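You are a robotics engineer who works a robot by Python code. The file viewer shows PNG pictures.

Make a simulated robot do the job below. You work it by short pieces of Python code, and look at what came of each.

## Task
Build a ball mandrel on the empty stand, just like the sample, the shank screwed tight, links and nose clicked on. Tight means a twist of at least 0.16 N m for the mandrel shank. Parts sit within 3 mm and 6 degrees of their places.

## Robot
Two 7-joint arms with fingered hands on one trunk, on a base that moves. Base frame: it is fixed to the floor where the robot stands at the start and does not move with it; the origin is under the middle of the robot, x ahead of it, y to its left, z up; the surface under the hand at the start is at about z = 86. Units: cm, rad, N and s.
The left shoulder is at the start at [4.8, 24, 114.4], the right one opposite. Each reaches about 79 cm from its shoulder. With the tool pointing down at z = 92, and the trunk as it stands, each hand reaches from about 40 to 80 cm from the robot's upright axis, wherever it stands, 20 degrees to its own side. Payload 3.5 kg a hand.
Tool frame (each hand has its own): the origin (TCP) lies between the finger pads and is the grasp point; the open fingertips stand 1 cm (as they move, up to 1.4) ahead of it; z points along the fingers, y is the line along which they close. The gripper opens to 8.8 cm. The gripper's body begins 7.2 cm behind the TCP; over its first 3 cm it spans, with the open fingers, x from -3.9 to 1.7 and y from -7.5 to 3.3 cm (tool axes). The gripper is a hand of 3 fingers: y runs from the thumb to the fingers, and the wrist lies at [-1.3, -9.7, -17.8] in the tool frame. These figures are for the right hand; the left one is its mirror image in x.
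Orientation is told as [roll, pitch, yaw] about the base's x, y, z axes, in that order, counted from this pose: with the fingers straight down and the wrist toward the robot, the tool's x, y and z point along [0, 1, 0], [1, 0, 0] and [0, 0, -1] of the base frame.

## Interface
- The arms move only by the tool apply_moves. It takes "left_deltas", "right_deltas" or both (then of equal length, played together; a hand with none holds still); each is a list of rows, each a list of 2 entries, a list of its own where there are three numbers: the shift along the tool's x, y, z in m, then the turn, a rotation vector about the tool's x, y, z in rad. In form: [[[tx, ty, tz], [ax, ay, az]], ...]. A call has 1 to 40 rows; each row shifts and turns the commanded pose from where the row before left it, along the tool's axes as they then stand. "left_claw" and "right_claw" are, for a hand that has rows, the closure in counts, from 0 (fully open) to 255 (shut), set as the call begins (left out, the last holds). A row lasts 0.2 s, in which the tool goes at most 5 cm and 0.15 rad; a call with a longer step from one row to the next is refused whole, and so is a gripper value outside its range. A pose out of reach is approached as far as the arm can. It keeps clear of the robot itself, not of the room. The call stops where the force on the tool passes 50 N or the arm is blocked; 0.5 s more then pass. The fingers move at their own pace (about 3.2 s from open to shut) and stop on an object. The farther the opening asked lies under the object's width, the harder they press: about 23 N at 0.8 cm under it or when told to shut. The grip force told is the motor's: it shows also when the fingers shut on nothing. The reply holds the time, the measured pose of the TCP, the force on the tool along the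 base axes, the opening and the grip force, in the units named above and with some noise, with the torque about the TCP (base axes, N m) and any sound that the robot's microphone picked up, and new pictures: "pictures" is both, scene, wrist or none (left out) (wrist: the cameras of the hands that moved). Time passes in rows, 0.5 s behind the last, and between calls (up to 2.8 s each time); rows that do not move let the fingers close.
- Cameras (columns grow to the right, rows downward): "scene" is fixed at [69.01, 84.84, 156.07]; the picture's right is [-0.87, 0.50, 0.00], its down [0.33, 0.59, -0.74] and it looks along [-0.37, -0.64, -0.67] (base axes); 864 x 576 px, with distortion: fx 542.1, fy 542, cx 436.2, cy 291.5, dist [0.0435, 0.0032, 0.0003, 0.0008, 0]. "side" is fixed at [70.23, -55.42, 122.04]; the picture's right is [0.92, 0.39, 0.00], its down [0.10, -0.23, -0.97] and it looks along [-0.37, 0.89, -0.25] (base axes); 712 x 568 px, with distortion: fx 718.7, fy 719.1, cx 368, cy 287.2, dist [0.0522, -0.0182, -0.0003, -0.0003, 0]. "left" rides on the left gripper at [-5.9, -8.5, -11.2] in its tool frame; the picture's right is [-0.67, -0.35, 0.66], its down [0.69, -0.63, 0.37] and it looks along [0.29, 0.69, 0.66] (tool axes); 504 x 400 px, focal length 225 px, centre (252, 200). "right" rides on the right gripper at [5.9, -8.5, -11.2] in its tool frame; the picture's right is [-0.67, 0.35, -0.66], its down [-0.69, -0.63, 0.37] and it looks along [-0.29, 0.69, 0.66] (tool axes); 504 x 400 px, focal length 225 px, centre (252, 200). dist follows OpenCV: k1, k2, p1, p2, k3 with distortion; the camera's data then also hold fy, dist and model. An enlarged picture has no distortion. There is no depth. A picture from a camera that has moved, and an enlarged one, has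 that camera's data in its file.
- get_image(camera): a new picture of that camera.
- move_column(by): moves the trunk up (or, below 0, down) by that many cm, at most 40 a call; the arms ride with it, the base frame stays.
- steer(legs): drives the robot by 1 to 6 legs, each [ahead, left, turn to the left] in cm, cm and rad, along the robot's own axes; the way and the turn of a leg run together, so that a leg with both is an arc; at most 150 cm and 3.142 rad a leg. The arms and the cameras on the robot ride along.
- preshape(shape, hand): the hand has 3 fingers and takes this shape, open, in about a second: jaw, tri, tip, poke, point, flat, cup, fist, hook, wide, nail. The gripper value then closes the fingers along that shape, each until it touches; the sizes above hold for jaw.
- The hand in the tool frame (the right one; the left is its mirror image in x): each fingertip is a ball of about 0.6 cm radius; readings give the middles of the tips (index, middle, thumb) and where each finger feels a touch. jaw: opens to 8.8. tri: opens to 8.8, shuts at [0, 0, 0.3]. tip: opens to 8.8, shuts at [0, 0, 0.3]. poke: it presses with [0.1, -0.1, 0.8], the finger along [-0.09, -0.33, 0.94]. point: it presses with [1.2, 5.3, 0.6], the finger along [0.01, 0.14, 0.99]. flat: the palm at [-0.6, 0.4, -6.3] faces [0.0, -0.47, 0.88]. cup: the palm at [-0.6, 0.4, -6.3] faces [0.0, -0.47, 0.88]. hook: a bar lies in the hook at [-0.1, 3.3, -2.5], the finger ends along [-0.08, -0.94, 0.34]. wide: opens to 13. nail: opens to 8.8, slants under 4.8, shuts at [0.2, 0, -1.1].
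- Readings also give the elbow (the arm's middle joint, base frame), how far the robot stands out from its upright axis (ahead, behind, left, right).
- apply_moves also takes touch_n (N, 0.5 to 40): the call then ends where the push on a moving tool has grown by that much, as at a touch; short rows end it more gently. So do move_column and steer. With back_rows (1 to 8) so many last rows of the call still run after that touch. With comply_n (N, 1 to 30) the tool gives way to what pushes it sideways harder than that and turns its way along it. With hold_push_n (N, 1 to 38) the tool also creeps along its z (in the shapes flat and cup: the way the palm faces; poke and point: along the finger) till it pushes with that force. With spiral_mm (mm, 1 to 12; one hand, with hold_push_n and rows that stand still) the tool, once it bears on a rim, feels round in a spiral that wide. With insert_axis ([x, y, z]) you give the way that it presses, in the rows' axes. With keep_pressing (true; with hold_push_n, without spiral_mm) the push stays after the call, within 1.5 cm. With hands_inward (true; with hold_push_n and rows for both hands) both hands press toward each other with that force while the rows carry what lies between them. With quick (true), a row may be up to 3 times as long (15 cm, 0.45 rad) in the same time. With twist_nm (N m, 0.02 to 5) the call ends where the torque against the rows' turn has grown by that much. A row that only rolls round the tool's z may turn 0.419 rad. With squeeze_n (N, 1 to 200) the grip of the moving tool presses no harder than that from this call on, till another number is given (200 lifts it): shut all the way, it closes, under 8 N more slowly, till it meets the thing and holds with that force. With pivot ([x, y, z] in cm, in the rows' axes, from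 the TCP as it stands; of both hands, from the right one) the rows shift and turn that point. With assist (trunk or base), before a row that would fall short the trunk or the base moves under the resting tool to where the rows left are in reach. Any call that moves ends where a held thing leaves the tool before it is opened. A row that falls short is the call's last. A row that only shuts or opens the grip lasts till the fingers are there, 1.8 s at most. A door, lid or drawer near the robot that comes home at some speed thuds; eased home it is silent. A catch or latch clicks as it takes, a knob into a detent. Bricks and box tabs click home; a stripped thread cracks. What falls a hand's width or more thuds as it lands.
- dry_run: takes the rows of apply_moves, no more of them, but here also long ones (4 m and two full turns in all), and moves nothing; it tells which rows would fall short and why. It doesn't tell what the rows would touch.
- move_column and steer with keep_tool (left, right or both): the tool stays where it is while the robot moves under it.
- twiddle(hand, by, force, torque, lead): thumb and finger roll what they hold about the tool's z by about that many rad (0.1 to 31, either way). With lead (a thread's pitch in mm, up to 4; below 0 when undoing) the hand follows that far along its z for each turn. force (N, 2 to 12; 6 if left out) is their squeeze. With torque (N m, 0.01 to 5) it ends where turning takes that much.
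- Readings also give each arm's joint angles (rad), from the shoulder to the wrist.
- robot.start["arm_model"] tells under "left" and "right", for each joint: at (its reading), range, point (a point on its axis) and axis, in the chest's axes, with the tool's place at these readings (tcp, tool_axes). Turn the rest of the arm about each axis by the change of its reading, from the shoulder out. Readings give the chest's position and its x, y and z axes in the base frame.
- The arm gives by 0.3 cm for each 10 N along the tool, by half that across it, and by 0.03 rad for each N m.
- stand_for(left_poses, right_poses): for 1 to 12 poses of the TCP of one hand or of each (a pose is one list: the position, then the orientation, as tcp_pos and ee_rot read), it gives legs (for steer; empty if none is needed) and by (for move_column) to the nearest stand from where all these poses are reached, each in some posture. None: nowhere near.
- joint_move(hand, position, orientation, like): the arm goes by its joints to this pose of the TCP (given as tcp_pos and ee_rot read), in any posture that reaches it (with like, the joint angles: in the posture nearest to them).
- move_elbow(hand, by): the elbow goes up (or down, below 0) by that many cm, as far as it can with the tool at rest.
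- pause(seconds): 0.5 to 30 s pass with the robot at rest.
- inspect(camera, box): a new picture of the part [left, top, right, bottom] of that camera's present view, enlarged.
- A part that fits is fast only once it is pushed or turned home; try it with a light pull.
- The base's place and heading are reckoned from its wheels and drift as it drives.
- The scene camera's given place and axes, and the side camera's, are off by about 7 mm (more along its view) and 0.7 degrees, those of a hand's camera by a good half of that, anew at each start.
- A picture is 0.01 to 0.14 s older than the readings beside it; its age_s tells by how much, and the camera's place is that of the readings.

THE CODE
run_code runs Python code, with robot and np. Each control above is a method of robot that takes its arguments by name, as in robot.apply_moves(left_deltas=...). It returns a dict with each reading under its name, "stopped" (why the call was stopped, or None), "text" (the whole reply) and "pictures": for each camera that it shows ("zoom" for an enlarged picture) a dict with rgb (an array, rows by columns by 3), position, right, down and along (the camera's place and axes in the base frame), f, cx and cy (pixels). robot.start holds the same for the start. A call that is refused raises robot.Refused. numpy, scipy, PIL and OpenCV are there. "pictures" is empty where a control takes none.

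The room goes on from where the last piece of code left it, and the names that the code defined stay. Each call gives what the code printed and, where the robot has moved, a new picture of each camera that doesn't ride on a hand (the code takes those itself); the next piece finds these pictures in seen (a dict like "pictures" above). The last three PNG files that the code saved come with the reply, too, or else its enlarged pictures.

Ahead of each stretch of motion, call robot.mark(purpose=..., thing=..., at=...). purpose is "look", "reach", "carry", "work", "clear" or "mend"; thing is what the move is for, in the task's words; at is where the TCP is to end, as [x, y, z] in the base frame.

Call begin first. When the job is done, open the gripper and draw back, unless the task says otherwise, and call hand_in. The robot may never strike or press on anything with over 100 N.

Request:
begin()

```text
The code runs in /workdir/runs/start0.
clock: 0.0
left_tcp_pos: [36.6, 42.55, 110.49]
left_ee_rot: [-0.001, 0.0, -0.003]
left_contact_force: [-0.5, -0.5, -0.6]
left_ft_torque: [0.03, -0.02, -0.01]
left_grip_width: 8.76
left_finger_force: 0.0
left_shape: jaw
left_fingertips: [[-0.47, 4.87, 0.23], [0.84, 5.0, 0.31], [-0.02, -5.01, 0.1]]
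left_joint angles: [-0.223, 1.485, 0.927, 2.168, 2.108, -1.826, 1.058]
left_elbow: [4.54, 54.33, 113.79]
right_tcp_pos: [42.65, 7.32, 116.44]
right_ee_rot: [-0.001, 0.001, -0.002]
right_contact_force: [-0.6, -0.6, -0.4]
right_ft_torque: [0.0, -0.03, -0.01]
right_grip_width: 8.8
right_finger_force: 0.1
right_shape: jaw
right_fingertips: [[0.44, 4.91, 0.23], [-0.93, 5.04, 0.34], [0.03, -5.03, 0.13]]
right_joint angles: [2.356, 0.604, -1.454, 1.74, -2.098, 1.775, -2.044]
right_elbow: [30.47, -22.82, 136.51]
trunk travel left (down, up): [-22.4, 23.0]
robot x, y, heading: [-0.04, 0.04, -0.0]
stands out: [49.1, 23.0, 60.7, 30.1]
chest position: [1.46, 0.29, 114.68]
chest axes: [[0.9897, -0.0003, -0.1428], [0.0, 1.0, -0.0018], [0.1428, 0.0018, 0.9897]]
at 0 s; pictures: scene, side
```

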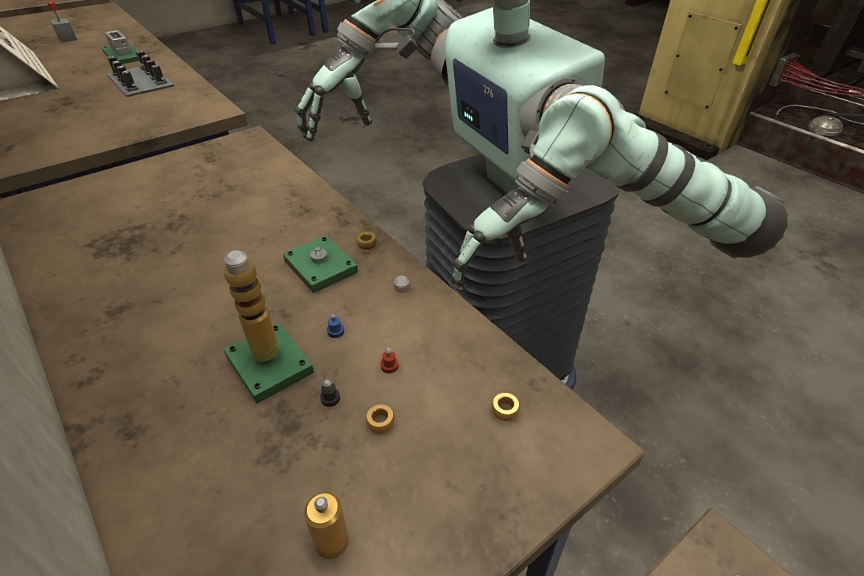

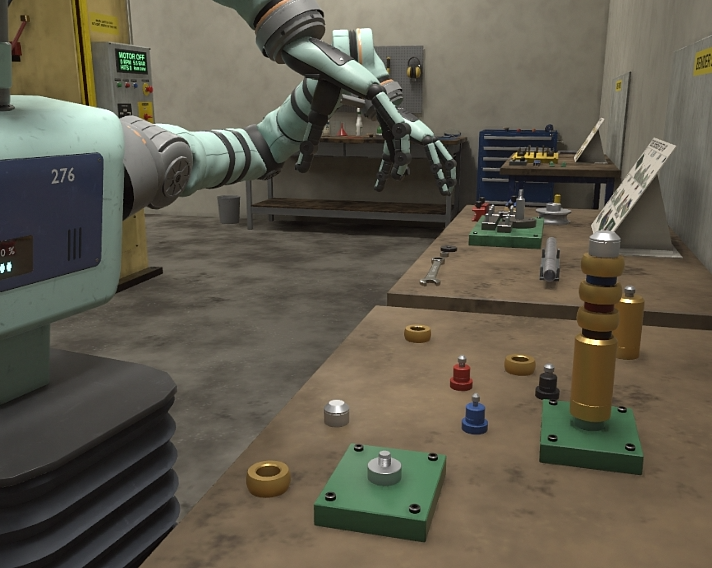

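```python
from PIL import Image
print(robot.start.keys())
print(robot.start['arm_model'])
for k,v in robot.start['pictures'].items():
    print(k,{a:b for a,b in v.items() if a!='rgb'})
def save(p,name):
    Image.fromarray(p['rgb'] if isinstance(p,dict) else p).save(name)
r=robot.inspect(camera='side',box=[510,220,690,480]); z1=r['pictures']['zoom']; save(z1,'a.png'); print(r['text'], z1['rgb'].shape,{a:b for a,b in z1.items() if a!='rgb'})
r=robot.inspect(camera='scene',box=[200,235,340,405]); z2=r['pictures']['zoom']; save(z2,'b.png')
r=robot.inspect(camera='side',box=[390,310,590,450]); z3=r['pictures']['zoom']; save(z3,'c.png')
```

```text
dict_keys(['stopped', 'text', 'clock', 'left_tcp_pos', 'left_ee_rot', 'left_contact_force', 'left_ft_torque', 'left_grip_width', 'left_finger_force', 'left_shape', 'left_fingertips', 'left_joint angles', 'left_elbow', 'right_tcp_pos', 'right_ee_rot', 'right_contact_force', 'right_ft_torque', 'right_grip_width', 'right_finger_force', 'right_shape', 'right_fingertips', 'right_joint angles', 'right_elbow', 'trunk travel left (down, up)', 'robot x, y, heading', 'stands out', 'chest position', 'chest axes', 'pictures', 'arm_model'])
{'left': {'at': [-0.2227, 1.48545, 0.92712, 2.16822, 2.10818, -1.82492, 1.05749], 'range': [[-1.15192, 2.96706], [-0.40143, 2.56563], [-2.56563, 2.56563], [0.03491, 2.51327], [-2.86234, 2.86234], [-2.86234, 2.86234], [-3.00197, 3.00197]], 'point': [[3.72, 17.09, 0.12], [3.28, 23.81, 0.18], [2.53, 32.79, -0.49], [2.94, 54.06, -0.18], [10.04, 52.35, 6.04], [22.96, 43.28, 17.38], [26.87, 43.29, 13.52]], 'axis': [[0.0009, -0.9548, -0.2973], [0.9757, 0.0659, -0.2087], [0.0831, -0.9937, 0.0747], [0.6589, -0.0015, -0.7522], [-0.6649, 0.4665, -0.5833], [-0.8863, -0.424, -0.1863], [-0.7111, -0.0021, 0.7031]], 'slides':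 [False, False, False, False, False, False, False], 'tcp': [35.12, 42.06, 1.18], 'tool_axes': [[0.0007, 1.0, 0.0037], [0.9895, -0.0012, 0.1448], [0.1448, 0.0035, -0.9895]]}, 'right': {'at': [2.35672, 0.60458, -1.45456, 1.7394, -2.09771, 1.77517, -2.04308], 'range': [[-1.15192, 2.96706], [-0.40143, 2.56563], [-2.56563, 2.56563], [0.03491, 2.51327], [-2.86234, 2.86234], [-2.86234, 2.86234], [-3.00197, 3.00197]], 'point': [[3.73, -17.51, 0.06], [5.13, -23.25, 3.3], [11.21, -24.05, 9.94], [25.76, -23.04, 25.43], [27.86, -13.73, 26.41], [28.12, 5.56, 24.05], [32.02, 5.57, 20.17]], 'axis': [[-0.0004, -0.9559, 0.2938], [0.709, -0.2074, -0.674], [0.6726, -0.0882, 0.7347], [-0.7288, 0.093, 0.6784], [0.0134, 0.9925, -0.1216], [-0.1883, 0.3964, -0.8986], [0.71, 0.0029, -0.7042]], 'slides': [False, False, False, False, False, False, False], 'tcp': [40.25, 6.89, 7.84], 'tool_axes': [[-0.0011, 1.0, 0.003], [0.9897, 0.0006, 0.1433], [0.1433, 0.0031, -0.9897]]}}
scene {'position': array([ 69.01,  84.84, 156.07]), 'right': array([-0.8686,  0.4955,  0.    ]), 'down': array([ 0.3343,  0.586 , -0.7381]), 'along': array([-0.3658, -0.6411, -0.6747]), 'f': 542.1, 'cx': 436.2, 'cy': 291.5, 'fy': 542.0, 'dist': array([0.0435, 0.0032, 0.0003, 0.0008, 0.    ]), 'model': 'radial', 'age_s': 0.112}
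right {'position': array([ 34.2 ,  13.27, 127.74]), 'right': array([ 0.3504, -0.6686,  0.6559]), 'down': array([-0.6292, -0.6868, -0.364 ]), 'along': array([ 0.6938, -0.2852, -0.6613]), 'f': 225.2, 'cx': 252.0, 'cy': 200.0, 'age_s': 0.034}
left {'position': array([ 28.16,  36.53, 121.63]), 'right': array([-0.3498, -0.6685, -0.6564]), 'down': array([-0.6286,  0.6869, -0.3647]), 'along': array([ 0.6947,  0.2849, -0.6605]), 'f': 225.2, 'cx': 252.0, 'cy': 200.0, 'age_s': 0.024}
side {'position': array([ 70.23, -55.42, 122.04]), 'right': array([0.9228, 0.3854, 0.    ]), 'down': array([ 0.0953, -0.2282, -0.9689]), 'along': array([-0.3734,  0.8941, -0.2473]), 'f': 718.7, 'cx': 368.0, 'cy': 287.2, 'fy': 719.1, 'dist': array([ 0.0522, -0.0182, -0.0003, -0.0003,  0.    ]), 'model': 'radial', 'age_s': 0.077}
2.21 times; it has an f, cx and cy of its own (571, 712, 3) {'position': array([ 70.23, -55.42, 122.04]), 'right': array([0.9228, 0.3854, 0.    ]), 'down': array([ 0.0953, -0.2282, -0.9689]), 'along': array([-0.3734,  0.8941, -0.2473]), 'f': 1586.0, 'cx': -90.7, 'cy': 147.8, 'age_s': 0.077}
at 0 s; pictures: a.png, b.png, c.png
```

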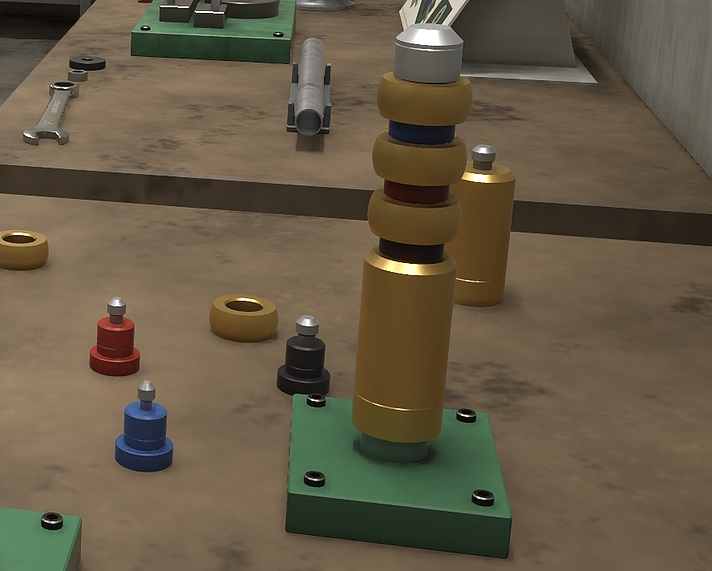

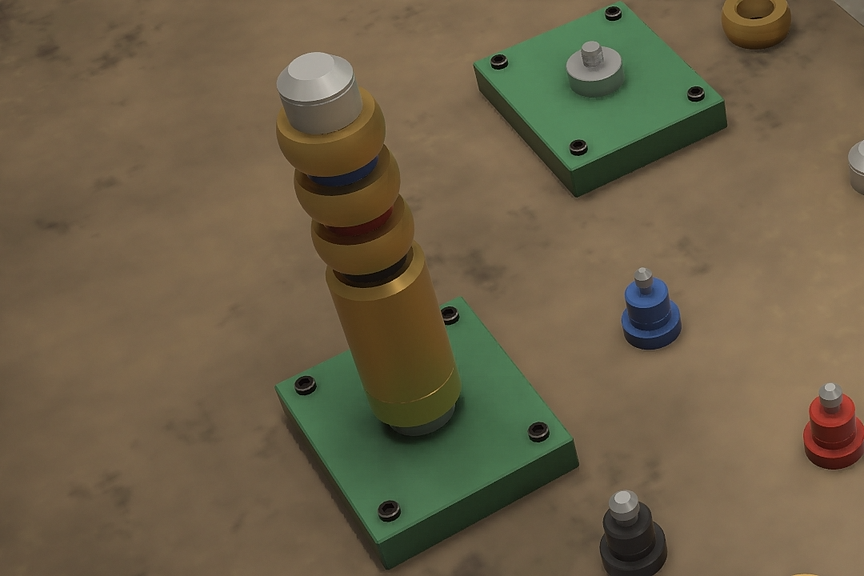

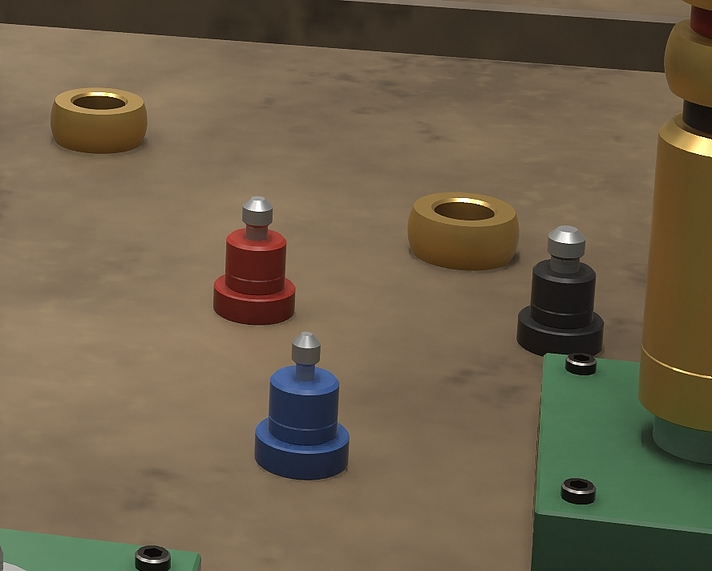

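```python
r=robot.inspect(camera='side',box=[230,380,460,560]); z4=r['pictures']['zoom']; save(z4,'a.png')
r=robot.inspect(camera='scene',box=[270,215,430,310]); z5=r['pictures']['zoom']; save(z5,'b.png')
r=robot.inspect(camera='scene',box=[280,370,540,570]); z6=r['pictures']['zoom']; save(z6,'c.png')
```

```text
at 0 s; pictures: a.png, b.png, c.png
```

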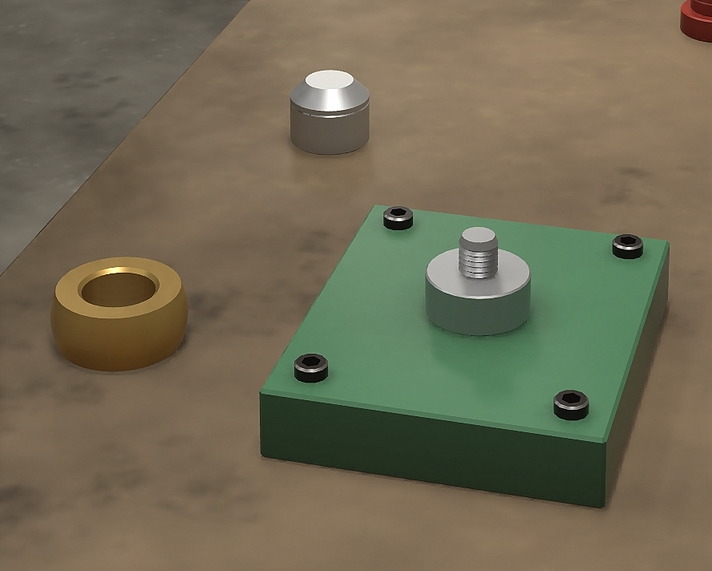

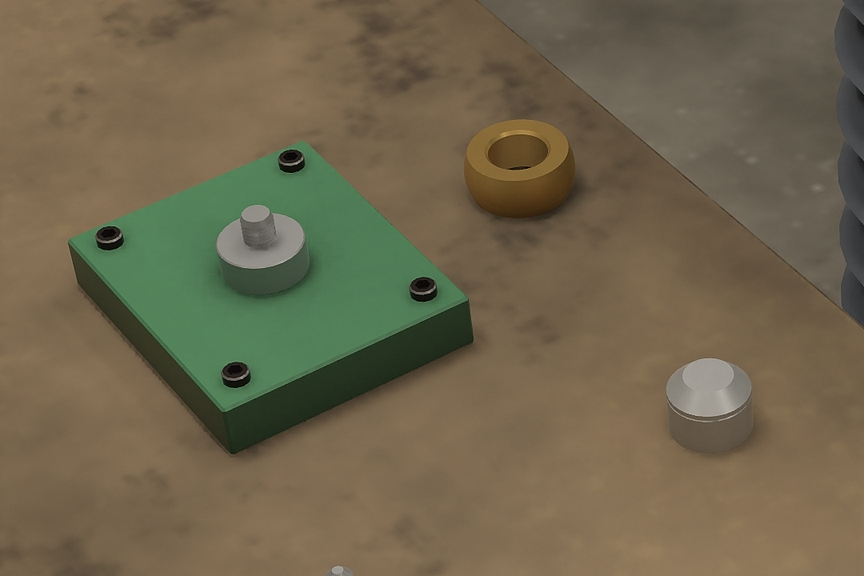

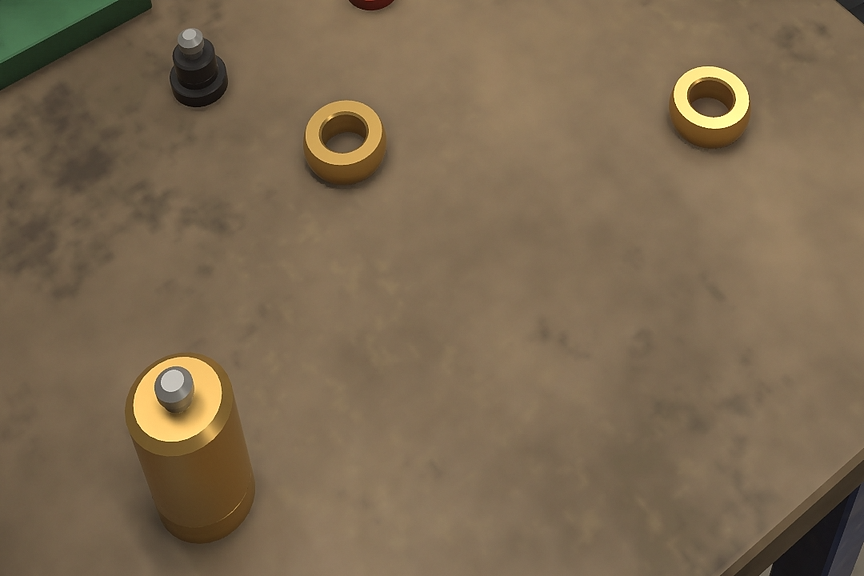

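```python
for k,n in (('left','a.png'),('right','b.png')):
    p=robot.get_image(camera=k)['pictures'][k]
    Image.fromarray(p['rgb']).resize((1008,800),Image.LANCZOS).save(n)
```

```text
at 0 s; pictures: a.png, b.png
```

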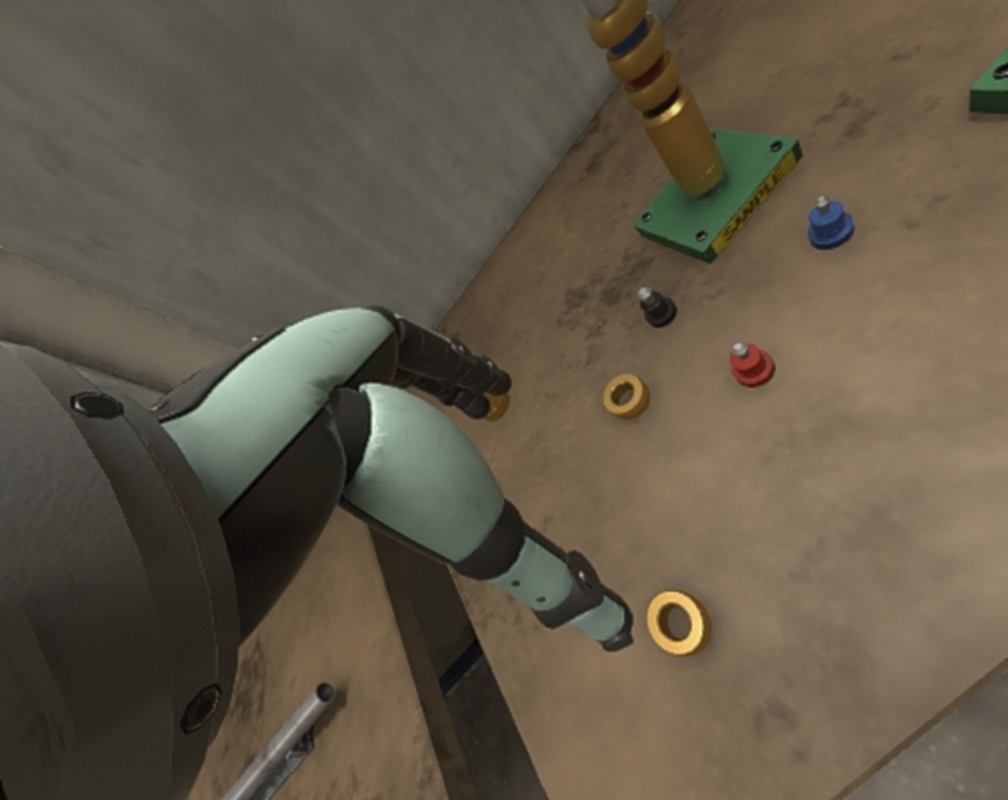

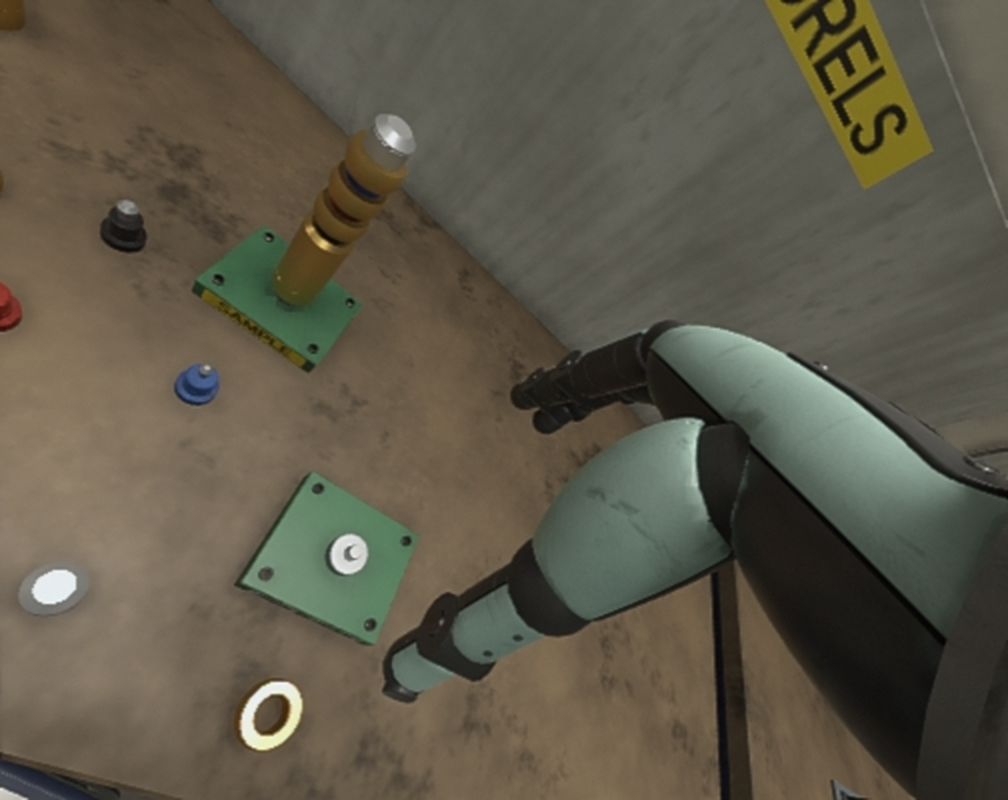

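```python
import cv2
from scipy.spatial.transform import Rotation as Rot
from scipy.optimize import least_squares
np.set_printoptions(precision=3,suppress=True,linewidth=160)
P0=robot.start['pictures']
def Rm(c): return np.array([c['right'],c['down'],c['along']],float)
def proj(c,X):
    X=np.atleast_2d(np.array(X,float)); q=(X-c['position'])@Rm(c).T
    x=q[:,0]/q[:,2]; y=q[:,1]/q[:,2]
    if 'dist' in c:
        k1,k2,p1,p2,k3=c['dist']; r2=x*x+y*y; s=1+k1*r2+k2*r2**2+k3*r2**3
        x,y=x*s+2*p1*x*y+p2*(r2+2*x*x), y*s+p1*(r2+2*y*y)+2*p2*x*y
    return np.c_[c['f']*x+c['cx'],c.get('fy',c['f'])*y+c['cy']]
def ray(c,uv):
    if 'dist' in c:
        K=np.array([[c['f'],0,c['cx']],[0,c['fy'],c['cy']],[0,0,1]])
        x,y=cv2.undistortPoints(np.array([[uv]],float),K,np.array(c['dist']))[0,0]
    else: x=(uv[0]-c['cx'])/c['f']; y=(uv[1]-c['cy'])/c['f']
    d=np.array([x,y,1])@Rm(c); return np.array(c['position'],float),d/np.linalg.norm(d)
def onz(c,uv,z):
    o,d=ray(c,uv); return o+d*(z-o[2])/d[2]
def tri(obs):
    A=np.zeros((3,3));b=np.zeros(3);rs=[ray(c,uv) for c,uv in obs]
    for o,d in rs:
        M=np.eye(3)-np.outer(d,d);A+=M;b+=M@o
    X=np.linalg.solve(A,b)
    return X,[round(float(np.linalg.norm(np.cross(X-o,d))),2) for o,d in rs]
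S,D=P0['scene'],P0['side']
rough={}
for n,a,b in [('stud',(318,250),(385,454)),('nose',(402,279),(337,403)),('ballA',(366,238),(268,470)),('blue',(333,315),(476,396)),('red',(389,349),(461,357)),('black',(328,382),(549,366)),('ballB',(379,415),(520,359)),('ballC',(506,403),(418,328)),('shank',(321,502),(630,288)),('samp',(235,256),(605,234))]:
    X,e=tri([(S,a),(D,b)]); rough[n]=X; print(n,X,e)
```

```text
stud [47.979  1.213 90.762] [0.32, 0.32]
nose [36.712 14.722 88.587] [0.37, 0.37]
ballA [36.932 -1.174 88.037] [0.27, 0.27]
blue [52.03  18.876 90.269] [0.35, 0.35]
red [47.078 30.627 90.296] [0.31, 0.31]
black [58.021 31.874 90.192] [0.34, 0.34]
ballB [53.157 39.522 87.83 ] [0.21, 0.21]
ballC [35.626 47.257 87.983] [0.27, 0.27]
shank [65.905 52.366 96.149] [0.26, 0.26]
samp [ 64.278  20.431 109.21 ] [0.27, 0.27]
at 0 s; pictures: none, as the robot has not moved
```

```python
SZ={'scene':(864,576),'side':(712,568),'left':(504,400),'right':(504,400)}
def zoom(cam,X,k=6,c=None):
    c=c or P0[cam]
    u,v=proj(c,X)[0]; W,H=SZ[cam]; w,h=W/k/2,H/k/2
    u=min(max(u,w),W-w); v=min(max(v,h),H-h)
    return robot.inspect(camera=cam,box=[float(u-w),float(v-h),float(u+w),float(v+h)])['pictures']['zoom']
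Z={}
for n in rough:
    for cam in ('scene','side'):
        X=rough[n]-np.array([0,0,{'shank':5,'samp':4}.get(n,1.5)])
        Z[n,cam]=zoom(cam,X)
def crop(p,X,w=130,h=130,s=2,grid=True):
    u,v=proj(p,X)[0]; u0,v0=int(round((u-w)/10)*10),int(round((v-h)/10)*10)
    im=Image.fromarray(p['rgb']).crop((u0,v0,u0+2*w,v0+2*h)).resize((2*w*s,2*h*s),Image.BICUBIC)
    a=np.array(im)
    if grid:
        for x in range((u0//50+1)*50,u0+2*w,50):
            xx=int((x-u0+.5)*s); cv2.line(a,(xx,0),(xx,8),(255,255,255),1); cv2.putText(a,str(x),(xx-12,20),0,.4,(255,255,255),1)
        for y in range((v0//50+1)*50,v0+2*h,50):
            yy=int((y-v0+.5)*s); cv2.line(a,(0,yy),(8,yy),(255,255,255),1); cv2.putText(a,str(y),(10,yy+4),0,.4,(255,255,255),1)
    return a
save(Z['stud','side'],'a.png');save(Z['shank','side'],'b.png');save(Z['samp','side'],'c.png')
for k in [('stud','side'),('shank','side'),('samp','side')]: print({a:b for a,b in Z[k].items() if a!='rgb'})
```

```text
{'position': array([ 70.23, -55.42, 122.04]), 'right': array([0.923, 0.385, 0.   ]), 'down': array([ 0.095, -0.228, -0.969]), 'along': array([-0.373,  0.894, -0.247]), 'f': 4322.9, 'cx': 272.4, 'cy': -791.6, 'age_s': 0.077}
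{'position': array([ 70.23, -55.42, 122.04]), 'right': array([0.923, 0.385, 0.   ]), 'down': array([ 0.095, -0.228, -0.969]), 'along': array([-0.373,  0.894, -0.247]), 'f': 4359.1, 'cx': -1192.1, 'cy': 81.8, 'age_s': 0.077}
{'position': array([ 70.23, -55.42, 122.04]), 'right': array([0.923, 0.385, 0.   ]), 'down': array([ 0.095, -0.228, -0.969]), 'along': array([-0.373,  0.894, -0.247]), 'f': 4355.2, 'cx': -1035.8, 'cy': 377.7, 'age_s': 0.077}
at 0 s; pictures: a.png, b.png, c.png
```

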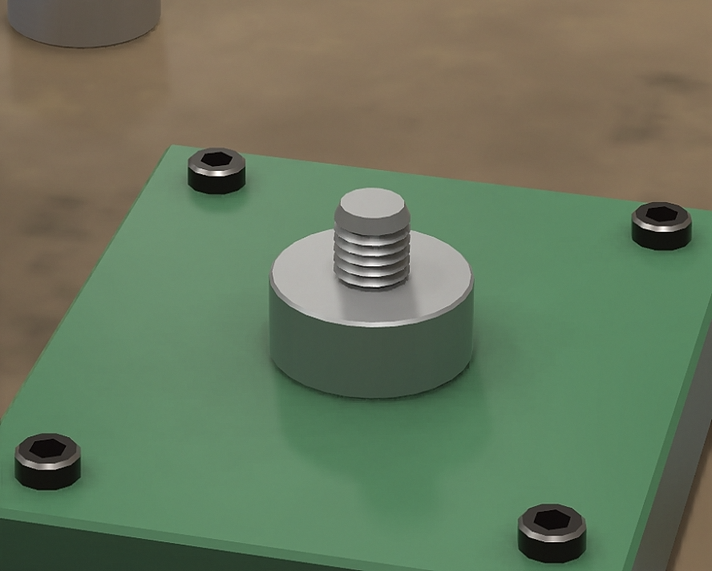

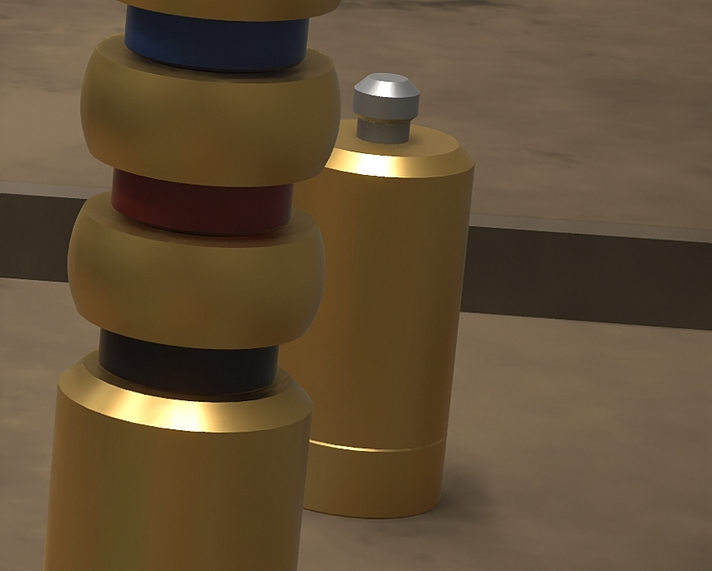

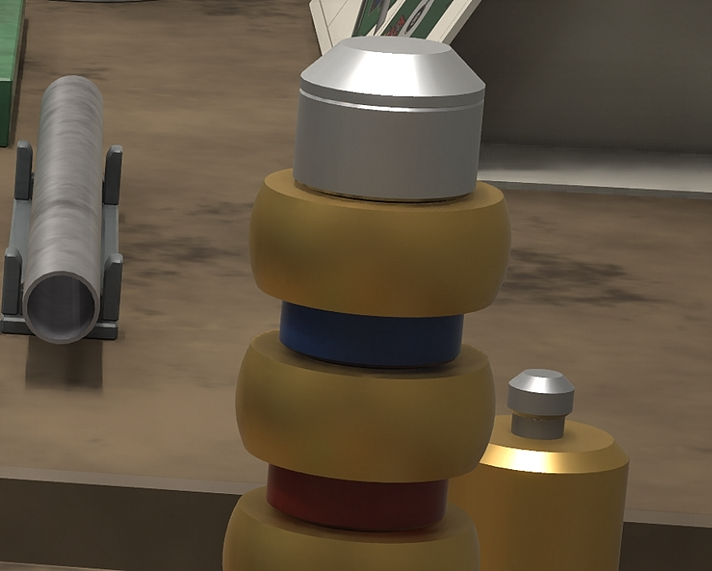

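```python
for n,a,b in [('b1',(324,239),(330,495)),('b2',(349,264),(359,447)),('b3',(314,280),(433,456)),('b4',(290,254),(414,507)),
              ('s1',(302,361),(552,435)),('s2',(257,385),(553,402)),('s3',(233,348),(622,408)),('s4',(275,328),(628,446))]:
    X,e=tri([(S,a),(D,b)]); print(n,X,e)
for uv in [(552,435),(553,402),(622,408),(628,446)]: print(onz(D,uv,88.4))
for uv in [(302,361),(257,385),(233,348),(275,328)]: print(onz(S,uv,88.4))
```

```text
b1 [44.935 -4.169 88.79 ] [0.29, 0.29]
b2 [43.541  5.532 88.567] [0.27, 0.27]
b3 [51.055  6.564 88.542] [0.22, 0.22]
b4 [52.439 -3.078 88.684] [0.2, 0.2]
s1 [59.793 21.974 85.693] [0.72, 0.72]
s2 [63.572 24.652 88.212] [3.52, 3.52]
s3 [68.038 18.917 91.365] [0.33, 0.33]
s4 [64.891 15.883 89.087] [3.81, 3.81]
[61.257 15.989 88.4  ]
[60.028 24.763 88.4  ]
[67.462 26.122 88.4  ]
[68.664 16.494 88.4  ]
[59.45  24.255 88.4  ]
[67.081 25.425 88.4  ]
[68.339 15.915 88.4  ]
[60.978 14.887 88.4  ]
at 0 s; pictures: none, as the robot has not moved
```

```python
rough.update(b1=np.array([44.935,-4.169,88.7]),b2=np.array([43.541,5.532,88.6]),b3=np.array([51.055,6.564,88.55]),b4=np.array([52.439,-3.078,88.65]),
 s1=np.array([59.7,24.4,88.5]),s2=np.array([67.25,25.6,88.5]),s3=np.array([68.5,16.1,88.5]),s4=np.array([61.1,15.2,88.5]))
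names=list(rough)
def vis(cam,X,c=None):
    c=c or P0[cam]; u,v=proj(c,X)[0]; W,H=SZ[cam]; return 3<u<W-3 and 3<v<H-3
ZF={}
for cam in SZ:
    for n in names:
        if vis(cam,rough[n]): ZF[n,cam]=zoom(cam,rough[n])
def tile(p,uv,label,w=60,s=2):
    u0,v0=int(round(uv[0]-w)),int(round(uv[1]-w))
    a=np.array(Image.fromarray(p['rgb']).crop((u0,v0,u0+2*w,v0+2*w)).resize((2*w*s,2*w*s),Image.BICUBIC))
    cv2.putText(a,label,(3,14),0,.5,(255,255,255),1)
    return a,(u0,v0)
def montage(tiles,cols):
    h,w=tiles[0].shape[:2]; rows=(len(tiles)+cols-1)//cols
    M=np.zeros((rows*h,cols*w,3),np.uint8)
    for i,t in enumerate(tiles): M[i//cols*h:(i//cols+1)*h,i%cols*w:(i%cols+1)*w]=t
    return M
MT={}
def mk(cam,fn):
    ts=[];info=[]
    for n in names:
        if (n,cam) in ZF:
            p=ZF[n,cam]; a,o=tile(p,proj(p,rough[n])[0],n,w=100,s=1); i=len(ts); ts.append(a); MT[n,cam]=(o[0]-i%5*200,o[1]-i//5*200)
    save(montage(ts,5),fn)
mk('scene','a.png');mk('side','b.png')
```

```text
at 0 s; pictures: a.png, b.png
```

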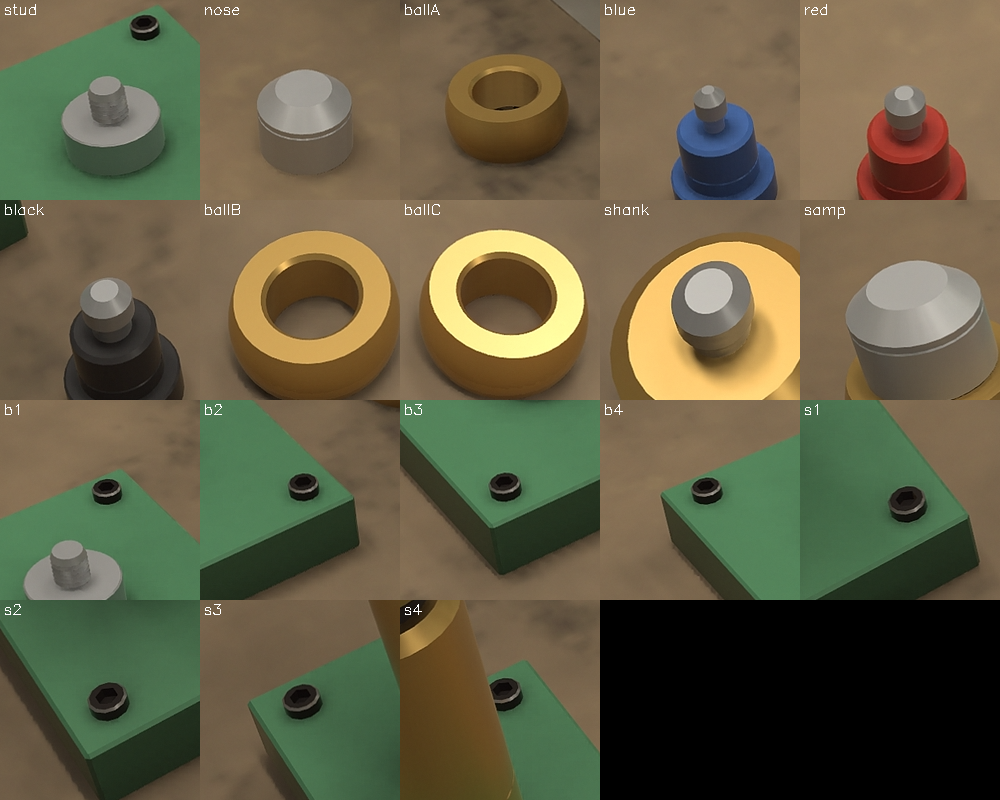

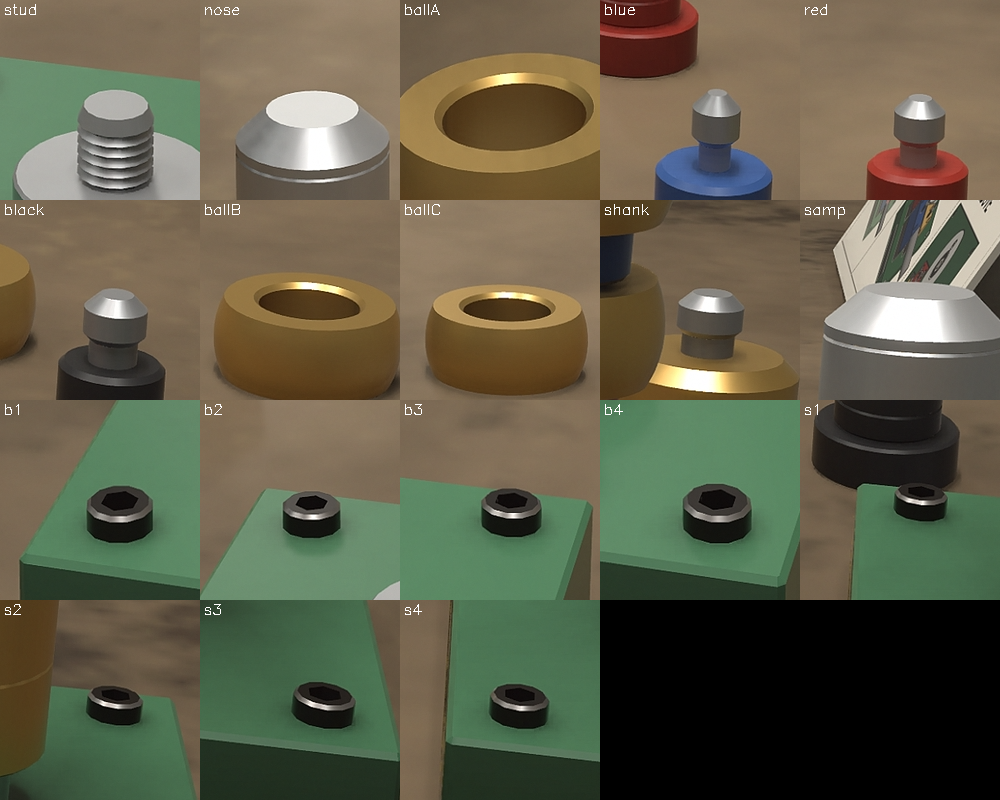

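```python
mk('left','a.png');mk('right','b.png')
```

```text
at 0 s; pictures: a.png, b.png
```

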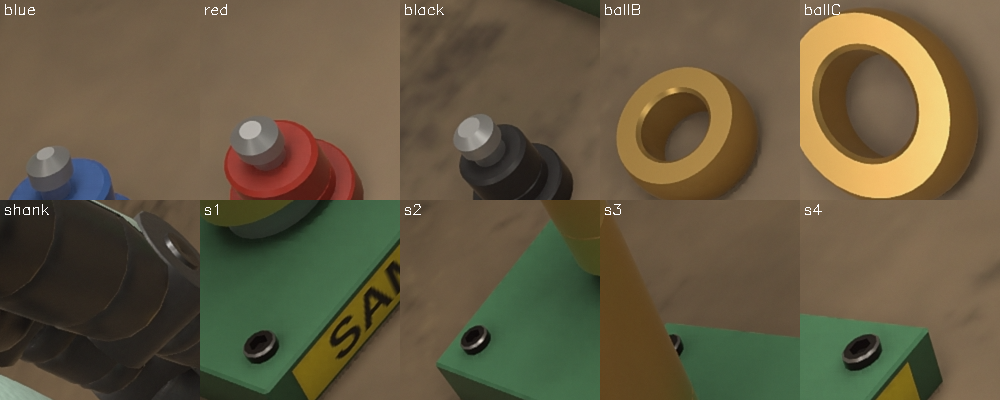

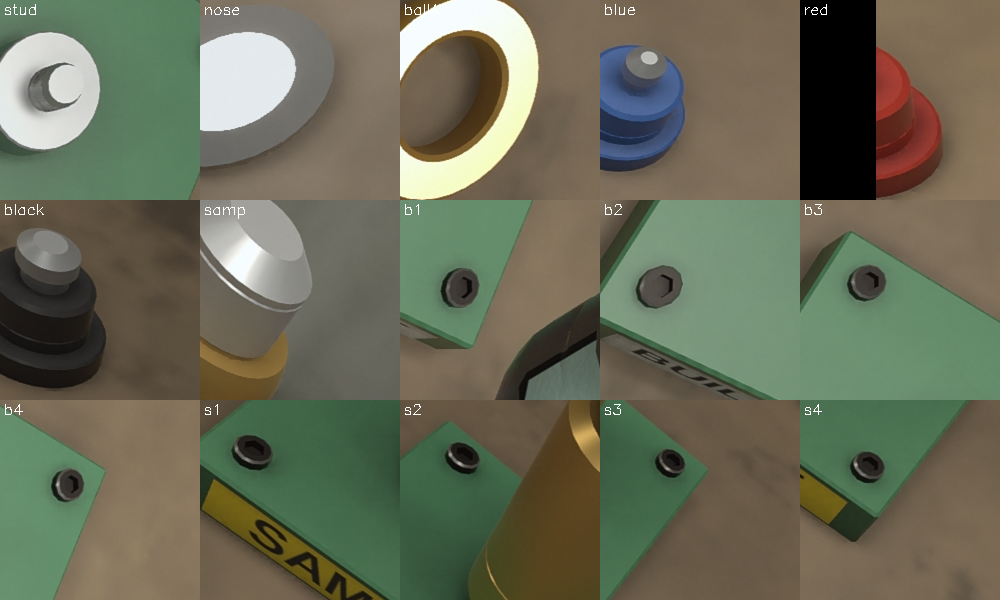

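```python
picks={'scene':dict(stud=(107.5,85.5),nose=(304,87.5),ballA=(504.5,88),blue=(707.5,89.5),red=(904,92),black=(104,290),ballB=(312,297),ballC=(507,293.5),shank=(708.5,290.5),samp=(907,286),b1=(107,488),b2=(304,483),b3=(505,483),b4=(706,487),s1=(907,499),s2=(108,697),s3=(301.5,697),s4=(504,690)),
'side':dict(stud=(116,105),nose=(312,109),ballA=(514,111),blue=(717,93),red=(920,98),black=(116,293),ballB=(310,301),ballC=(507,306),shank=(711,294),samp=(920,291),b1=(120,501),b2=(312,503),b3=(512,501),b4=(717,499),s1=(921,492),s2=(115,695),s3=(324,693),s4=(520,695)),
'left':dict(blue=(46,154),red=(250,130),black=(474,125),ballB=(674,125),ballC=(866,104),s1=(260,344),s2=(474,337),s4=(861,349)),
'right':dict(stud=(66,83),blue=(649,58),black=(54,243),b1=(462,287),b2=(660,286),b3=(868,281),b4=(70,485),s1=(253,449),s2=(463.5,455),s3=(672,461),s4=(869,464))}
OBS=[]
for cam in picks:
    for n,uv in picks[cam].items():
        OBS.append((cam,n,{k:v for k,v in ZF[n,cam].items() if k!='rgb'},np.array(uv)+np.array(MT[n,cam])))
cams=list(SZ)
def corr(c,p):
    # p: 3 shift (camera axes, cm), 3 rot (camera axes)
    R=Rm(c); R=Rot.from_matrix(R).as_matrix(); d=dict(c); d['position']=np.array(c['position'])+p[:3]@R
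    R2=Rot.from_rotvec(p[3:6]).as_matrix().T@R
    d['right'],d['down'],d['along']=R2; return d
def unpack(x):
    return {c:x[6*i:6*i+6] for i,c in enumerate(cams)},{n:x[24+3*i:27+3*i] for i,n in enumerate(names)}
def res(x):
    C,X=unpack(x); r=[]
    for cam,n,c,uv in OBS: r+=list((proj(corr(c,C[cam]),X[n])[0]-uv)/1.2)
    for c in cams:
        k=1 if c in('scene','side') else .55
        r+=list(C[c][:3]/(np.array([.4,.4,.6])*k))+list(C[c][3:]/(np.radians(.42)*k))
    for g in (['b1','b2','b3','b4','s1','s2','s3','s4'],['blue','red','black'],['ballA','ballB','ballC']):
        z=np.array([X[n][2] for n in g]); r+=list((z-z.mean())/.02)
    return np.array(r)
x0=np.r_[np.zeros(24),np.concatenate([rough[n] for n in names])]
sol=least_squares(res,x0); C,X=unpack(sol.x)
cov=np.linalg.inv(sol.jac.T@sol.jac); sd=np.sqrt(np.diag(cov))
print(sol.cost,np.abs(sol.fun[:2*len(OBS)]).max())
for c in cams: print(c,C[c][:3],np.degrees(C[c][3:]))
for i,n in enumerate(names): print(n,X[n],sd[24+3*i:27+3*i])
for a,b in (('b1','b2'),('b2','b3'),('b3','b4'),('b4','b1'),('s1','s2'),('s2','s3'),('s3','s4'),('s4','s1')): print(a,b,np.linalg.norm(X[a]-X[b]))
```

```text
18.933052121977482 1.792484033829922
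scene [-0.239  0.183 -0.448] [-0.489  0.19  -0.047]
side [-0.133 -0.179  0.498] [-0.068  0.198 -0.187]
left [-0.15   0.017 -0.717] [ 0.075 -0.092 -0.298]
right [-0.096  0.111  0.8  ] [-0.078  0.161 -0.147]
stud [48.077  2.017 90.558] [0.181 0.194 0.226]
nose [36.878 15.436 88.296] [0.173 0.173 0.235]
ballA [37.005 -0.41  87.685] [0.178 0.203 0.237]
blue [52.204 19.933 90.243] [0.183 0.163 0.226]
red [47.432 31.591 90.256] [0.178 0.163 0.227]
black [58.32  32.769 90.259] [0.198 0.169 0.226]
ballB [53.361 40.561 87.677] [0.192 0.18  0.236]
ballC [35.787 48.107 87.688] [0.181 0.199 0.237]
shank [66.18  53.242 96.31 ] [0.227 0.214 0.212]
samp [ 64.458  21.436 109.347] [0.21  0.177 0.179]
b1 [45.003 -3.235 88.449] [0.182 0.21  0.233]
b2 [43.648  6.239 88.452] [0.176 0.183 0.233]
b3 [51.157  7.305 88.448] [0.184 0.182 0.233]
b4 [52.5   -2.175 88.454] [0.191 0.208 0.233]
s1 [60.001 25.662 88.451] [0.201 0.166 0.233]
s2 [67.497 26.735 88.45 ] [0.222 0.17  0.233]
s3 [68.852 17.263 88.452] [0.226 0.174 0.233]
s4 [61.358 16.207 88.447] [0.204 0.171 0.233]
b1 b2 9.570515464809686
b2 b3 7.584973486077941
b3 b4 9.57456891105098
b4 b1 7.57076930058485
s1 s2 7.573070135931842
s2 s3 9.56861340859042
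s3 s4 7.567499137602453
s4 s1 9.551487910736851
at 0 s; pictures: none, as the robot has not moved
```

```python
def ortho(p,cam,Xc,z0,z1,w=2.6,s=80,Cc=None):
    c=corr(p,(Cc or C)[cam]); d=np.array(Xc[:2])-c['position'][:2]; d/=np.linalg.norm(d); e=np.array([d[1],-d[0]])
    us=np.arange(-w,w,1/s); zs=np.arange(z1,z0,-1/s); U,Zz=np.meshgrid(us,zs)
    Pt=np.c_[Xc[0]+U.ravel()*e[0],Xc[1]+U.ravel()*e[1],Zz.ravel()]
    uv=proj(c,Pt).astype(np.float32)
    a=cv2.remap(p['rgb'],uv[:,0].reshape(U.shape),uv[:,1].reshape(U.shape),cv2.INTER_CUBIC)
    b=a.copy()
    for z in np.arange(np.ceil(z0*2)/2,z1,.5):
        y=int(round((z1-z)*s)); cv2.line(b,(0,y),(a.shape[1],y),(0,255,255) if z%1==0 else (255,255,255),1)
    for u in np.arange(-np.floor(w*2)/2,w,.5):
        x=int(round((u+w)*s)); cv2.line(b,(x,0),(x,a.shape[0]),(0,255,255) if u%1==0 else (255,255,255),1)
    a=cv2.addWeighted(a,.75,b,.25,0)
    for z in np.arange(np.ceil(z0),z1,1): cv2.putText(a,'%d'%z,(2,int(round((z1-z)*s))-2),0,.4,(255,255,255),1)
    return a
save(montage([ortho(Z[n,'side'],'side',X[n],85,91) for n in ['black','red','blue','nose','ballB','stud']],3),'a.png')
zs=zoom('side',X['samp']-[0,0,11],k=2.6)
save(np.hstack([ortho(zs,'side',X['samp'],86,110.5,s=50),ortho(Z['shank','side'],'side',X['shank'],85,109.5,s=50)]),'b.png')
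save(montage([ortho(Z[n,'side'],'side',X[n],85,89) for n in ['ballA','ballB','ballC']],3),'c.png')
```

```text
at 0 s; pictures: a.png, b.png, c.png
```

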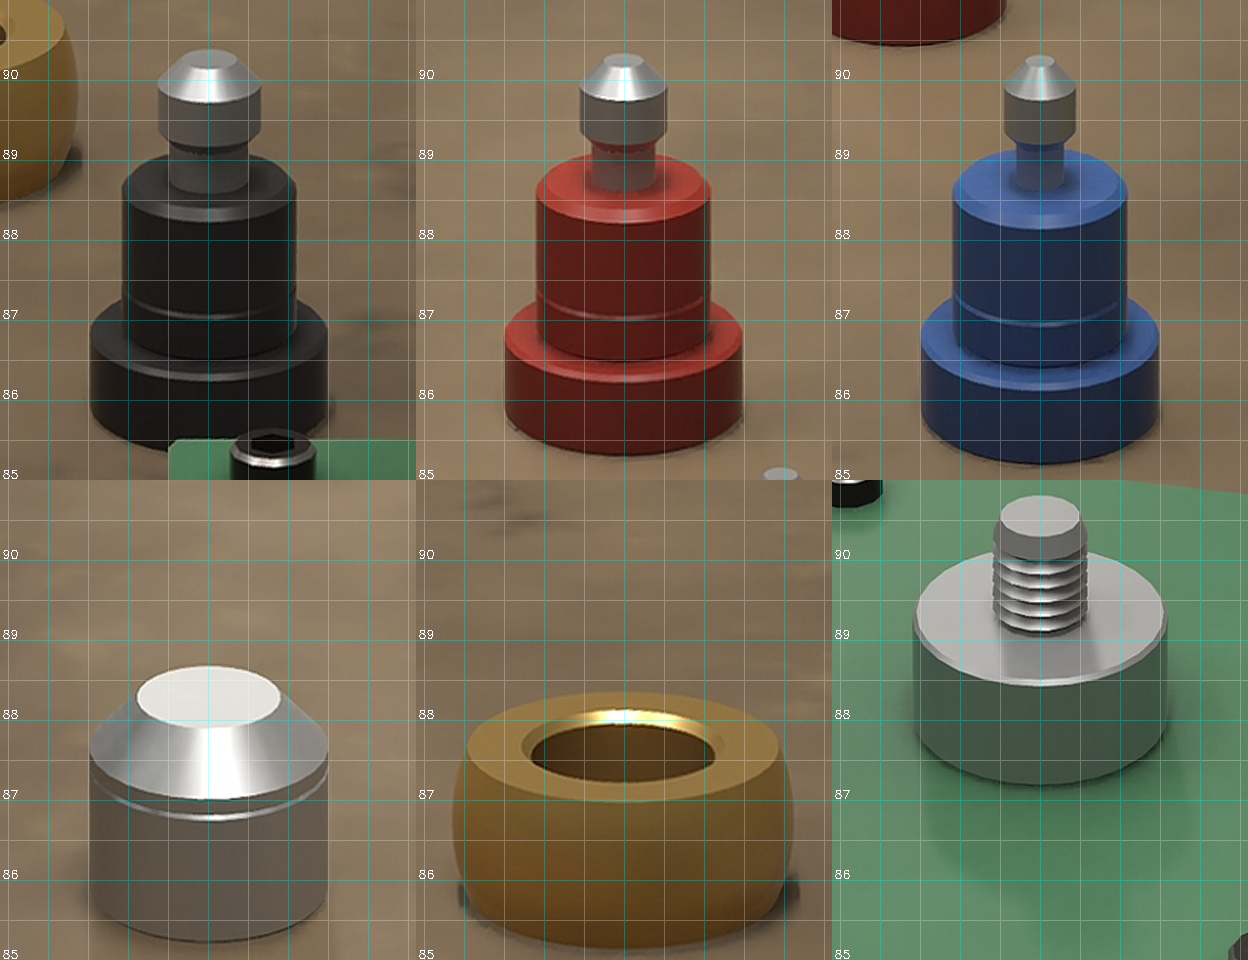

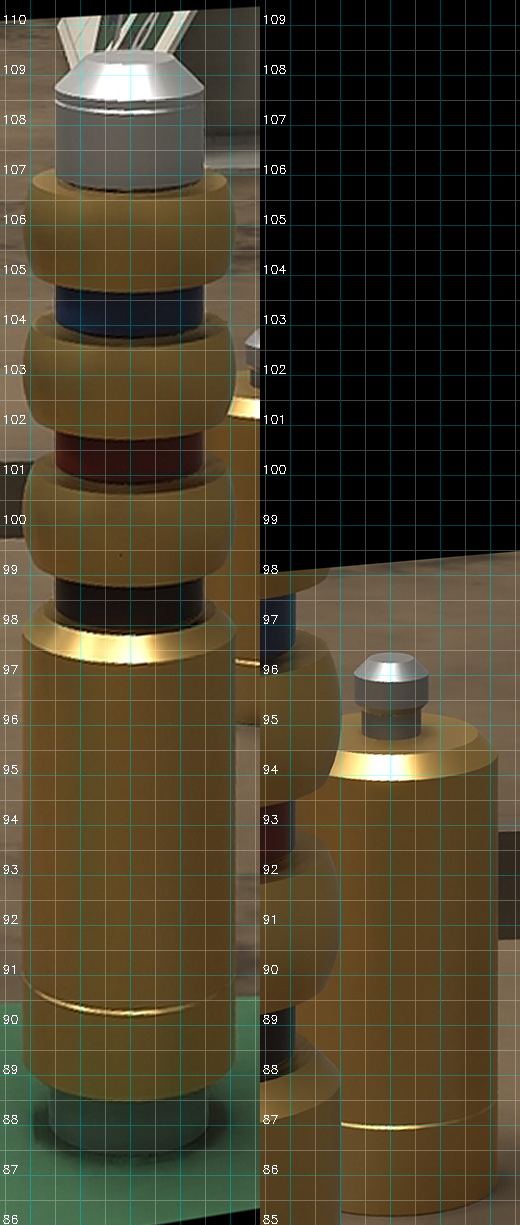

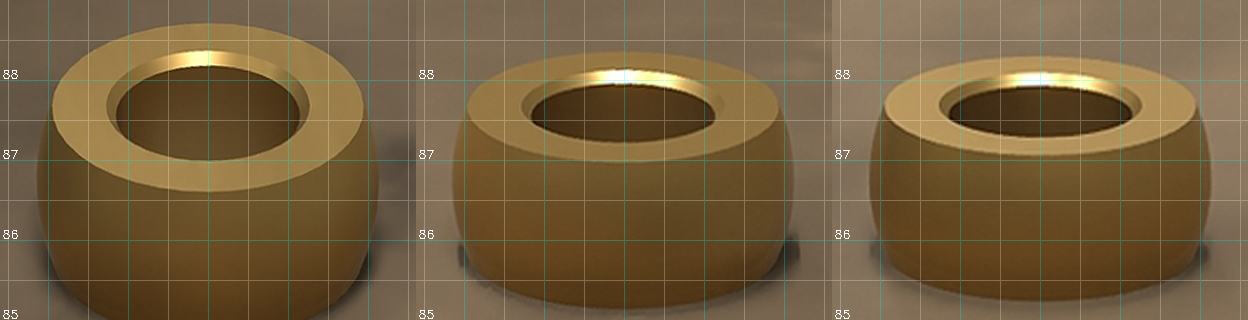

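```python
from scipy.interpolate import CubicSpline, PchipInterpolator
from scipy.spatial.transform import Slerp
R0=np.array([[0,1,0],[1,0,0],[0,0,-1.]]).T
def RR(rpy): return Rot.from_euler('xyz',rpy).as_matrix()@R0
ST=dict(robot.start)
def upd(r):
    for k,v in r.items():
        if k!='pictures': ST[k]=v
    return r
def pose(h): return np.array(ST[h+'_tcp_pos'],float),RR(ST[h+'_ee_rot'])
def rows_from(p0,Rr0,poses):
    rows=[];p,R=p0,Rr0
    for q,Q in poses:
        rows.append([(R.T@(np.array(q)-p)/100).tolist(),Rot.from_matrix(R.T@Q).as_rotvec().tolist()]); p,R=np.array(q,float),Q
    return rows
def dry(h,ps):
    rows=rows_from(*pose(h),[(p[:3],RR([0,0,p[3]])) for p in ps])
    return robot.dry_run(**{h+'_deltas':rows})['text']
for yaw in (0,0.3,0.5): print(yaw,dry('left',[[66.2,53.2,101,yaw],[66.2,53.2,93.5,yaw]]))
print(robot.stand_for(left_poses=[[66.2,53.2,93.5,0,0,.4],[48.1,2,97,0,0,-.4],[48.1,2,110,0,0,-.4],[35.8,48.1,87.2,0,0,0],[58.3,32.8,88,0,0,0],[37,-.4,87.2,0,0,-.8],[36.9,15.4,87.2,0,0,-.8]])['text'])
print(dry('right',[[40,-25,110,0]]))
```

```text
0 every row is in reach
left fingertips at the last pose, as now bent (base frame): [[71.0, 52.6, 93.6], [71.1, 54.0, 93.5], [61.1, 53.1, 93.7]]
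0.3 every row is in reach
left fingertips at the last pose, as now bent (base frame): [[71.0, 54.1, 93.6], [70.7, 55.4, 93.5], [61.4, 51.6, 93.7]]
0.5 every row is in reach
left fingertips at the last pose, as now bent (base frame): [[70.7, 55.0, 93.6], [70.1, 56.3, 93.5], [61.8, 50.7, 93.6]]
legs: [[15.0, 7.5, 0.0]]
by: 10.0
every row is in reach
right fingertips at the last pose, as now bent (base frame): [[44.9, -24.6, 110.0], [45.0, -26.0, 109.9], [35.0, -25.1, 110.1]]
at 0 s; pictures: scene, side
```

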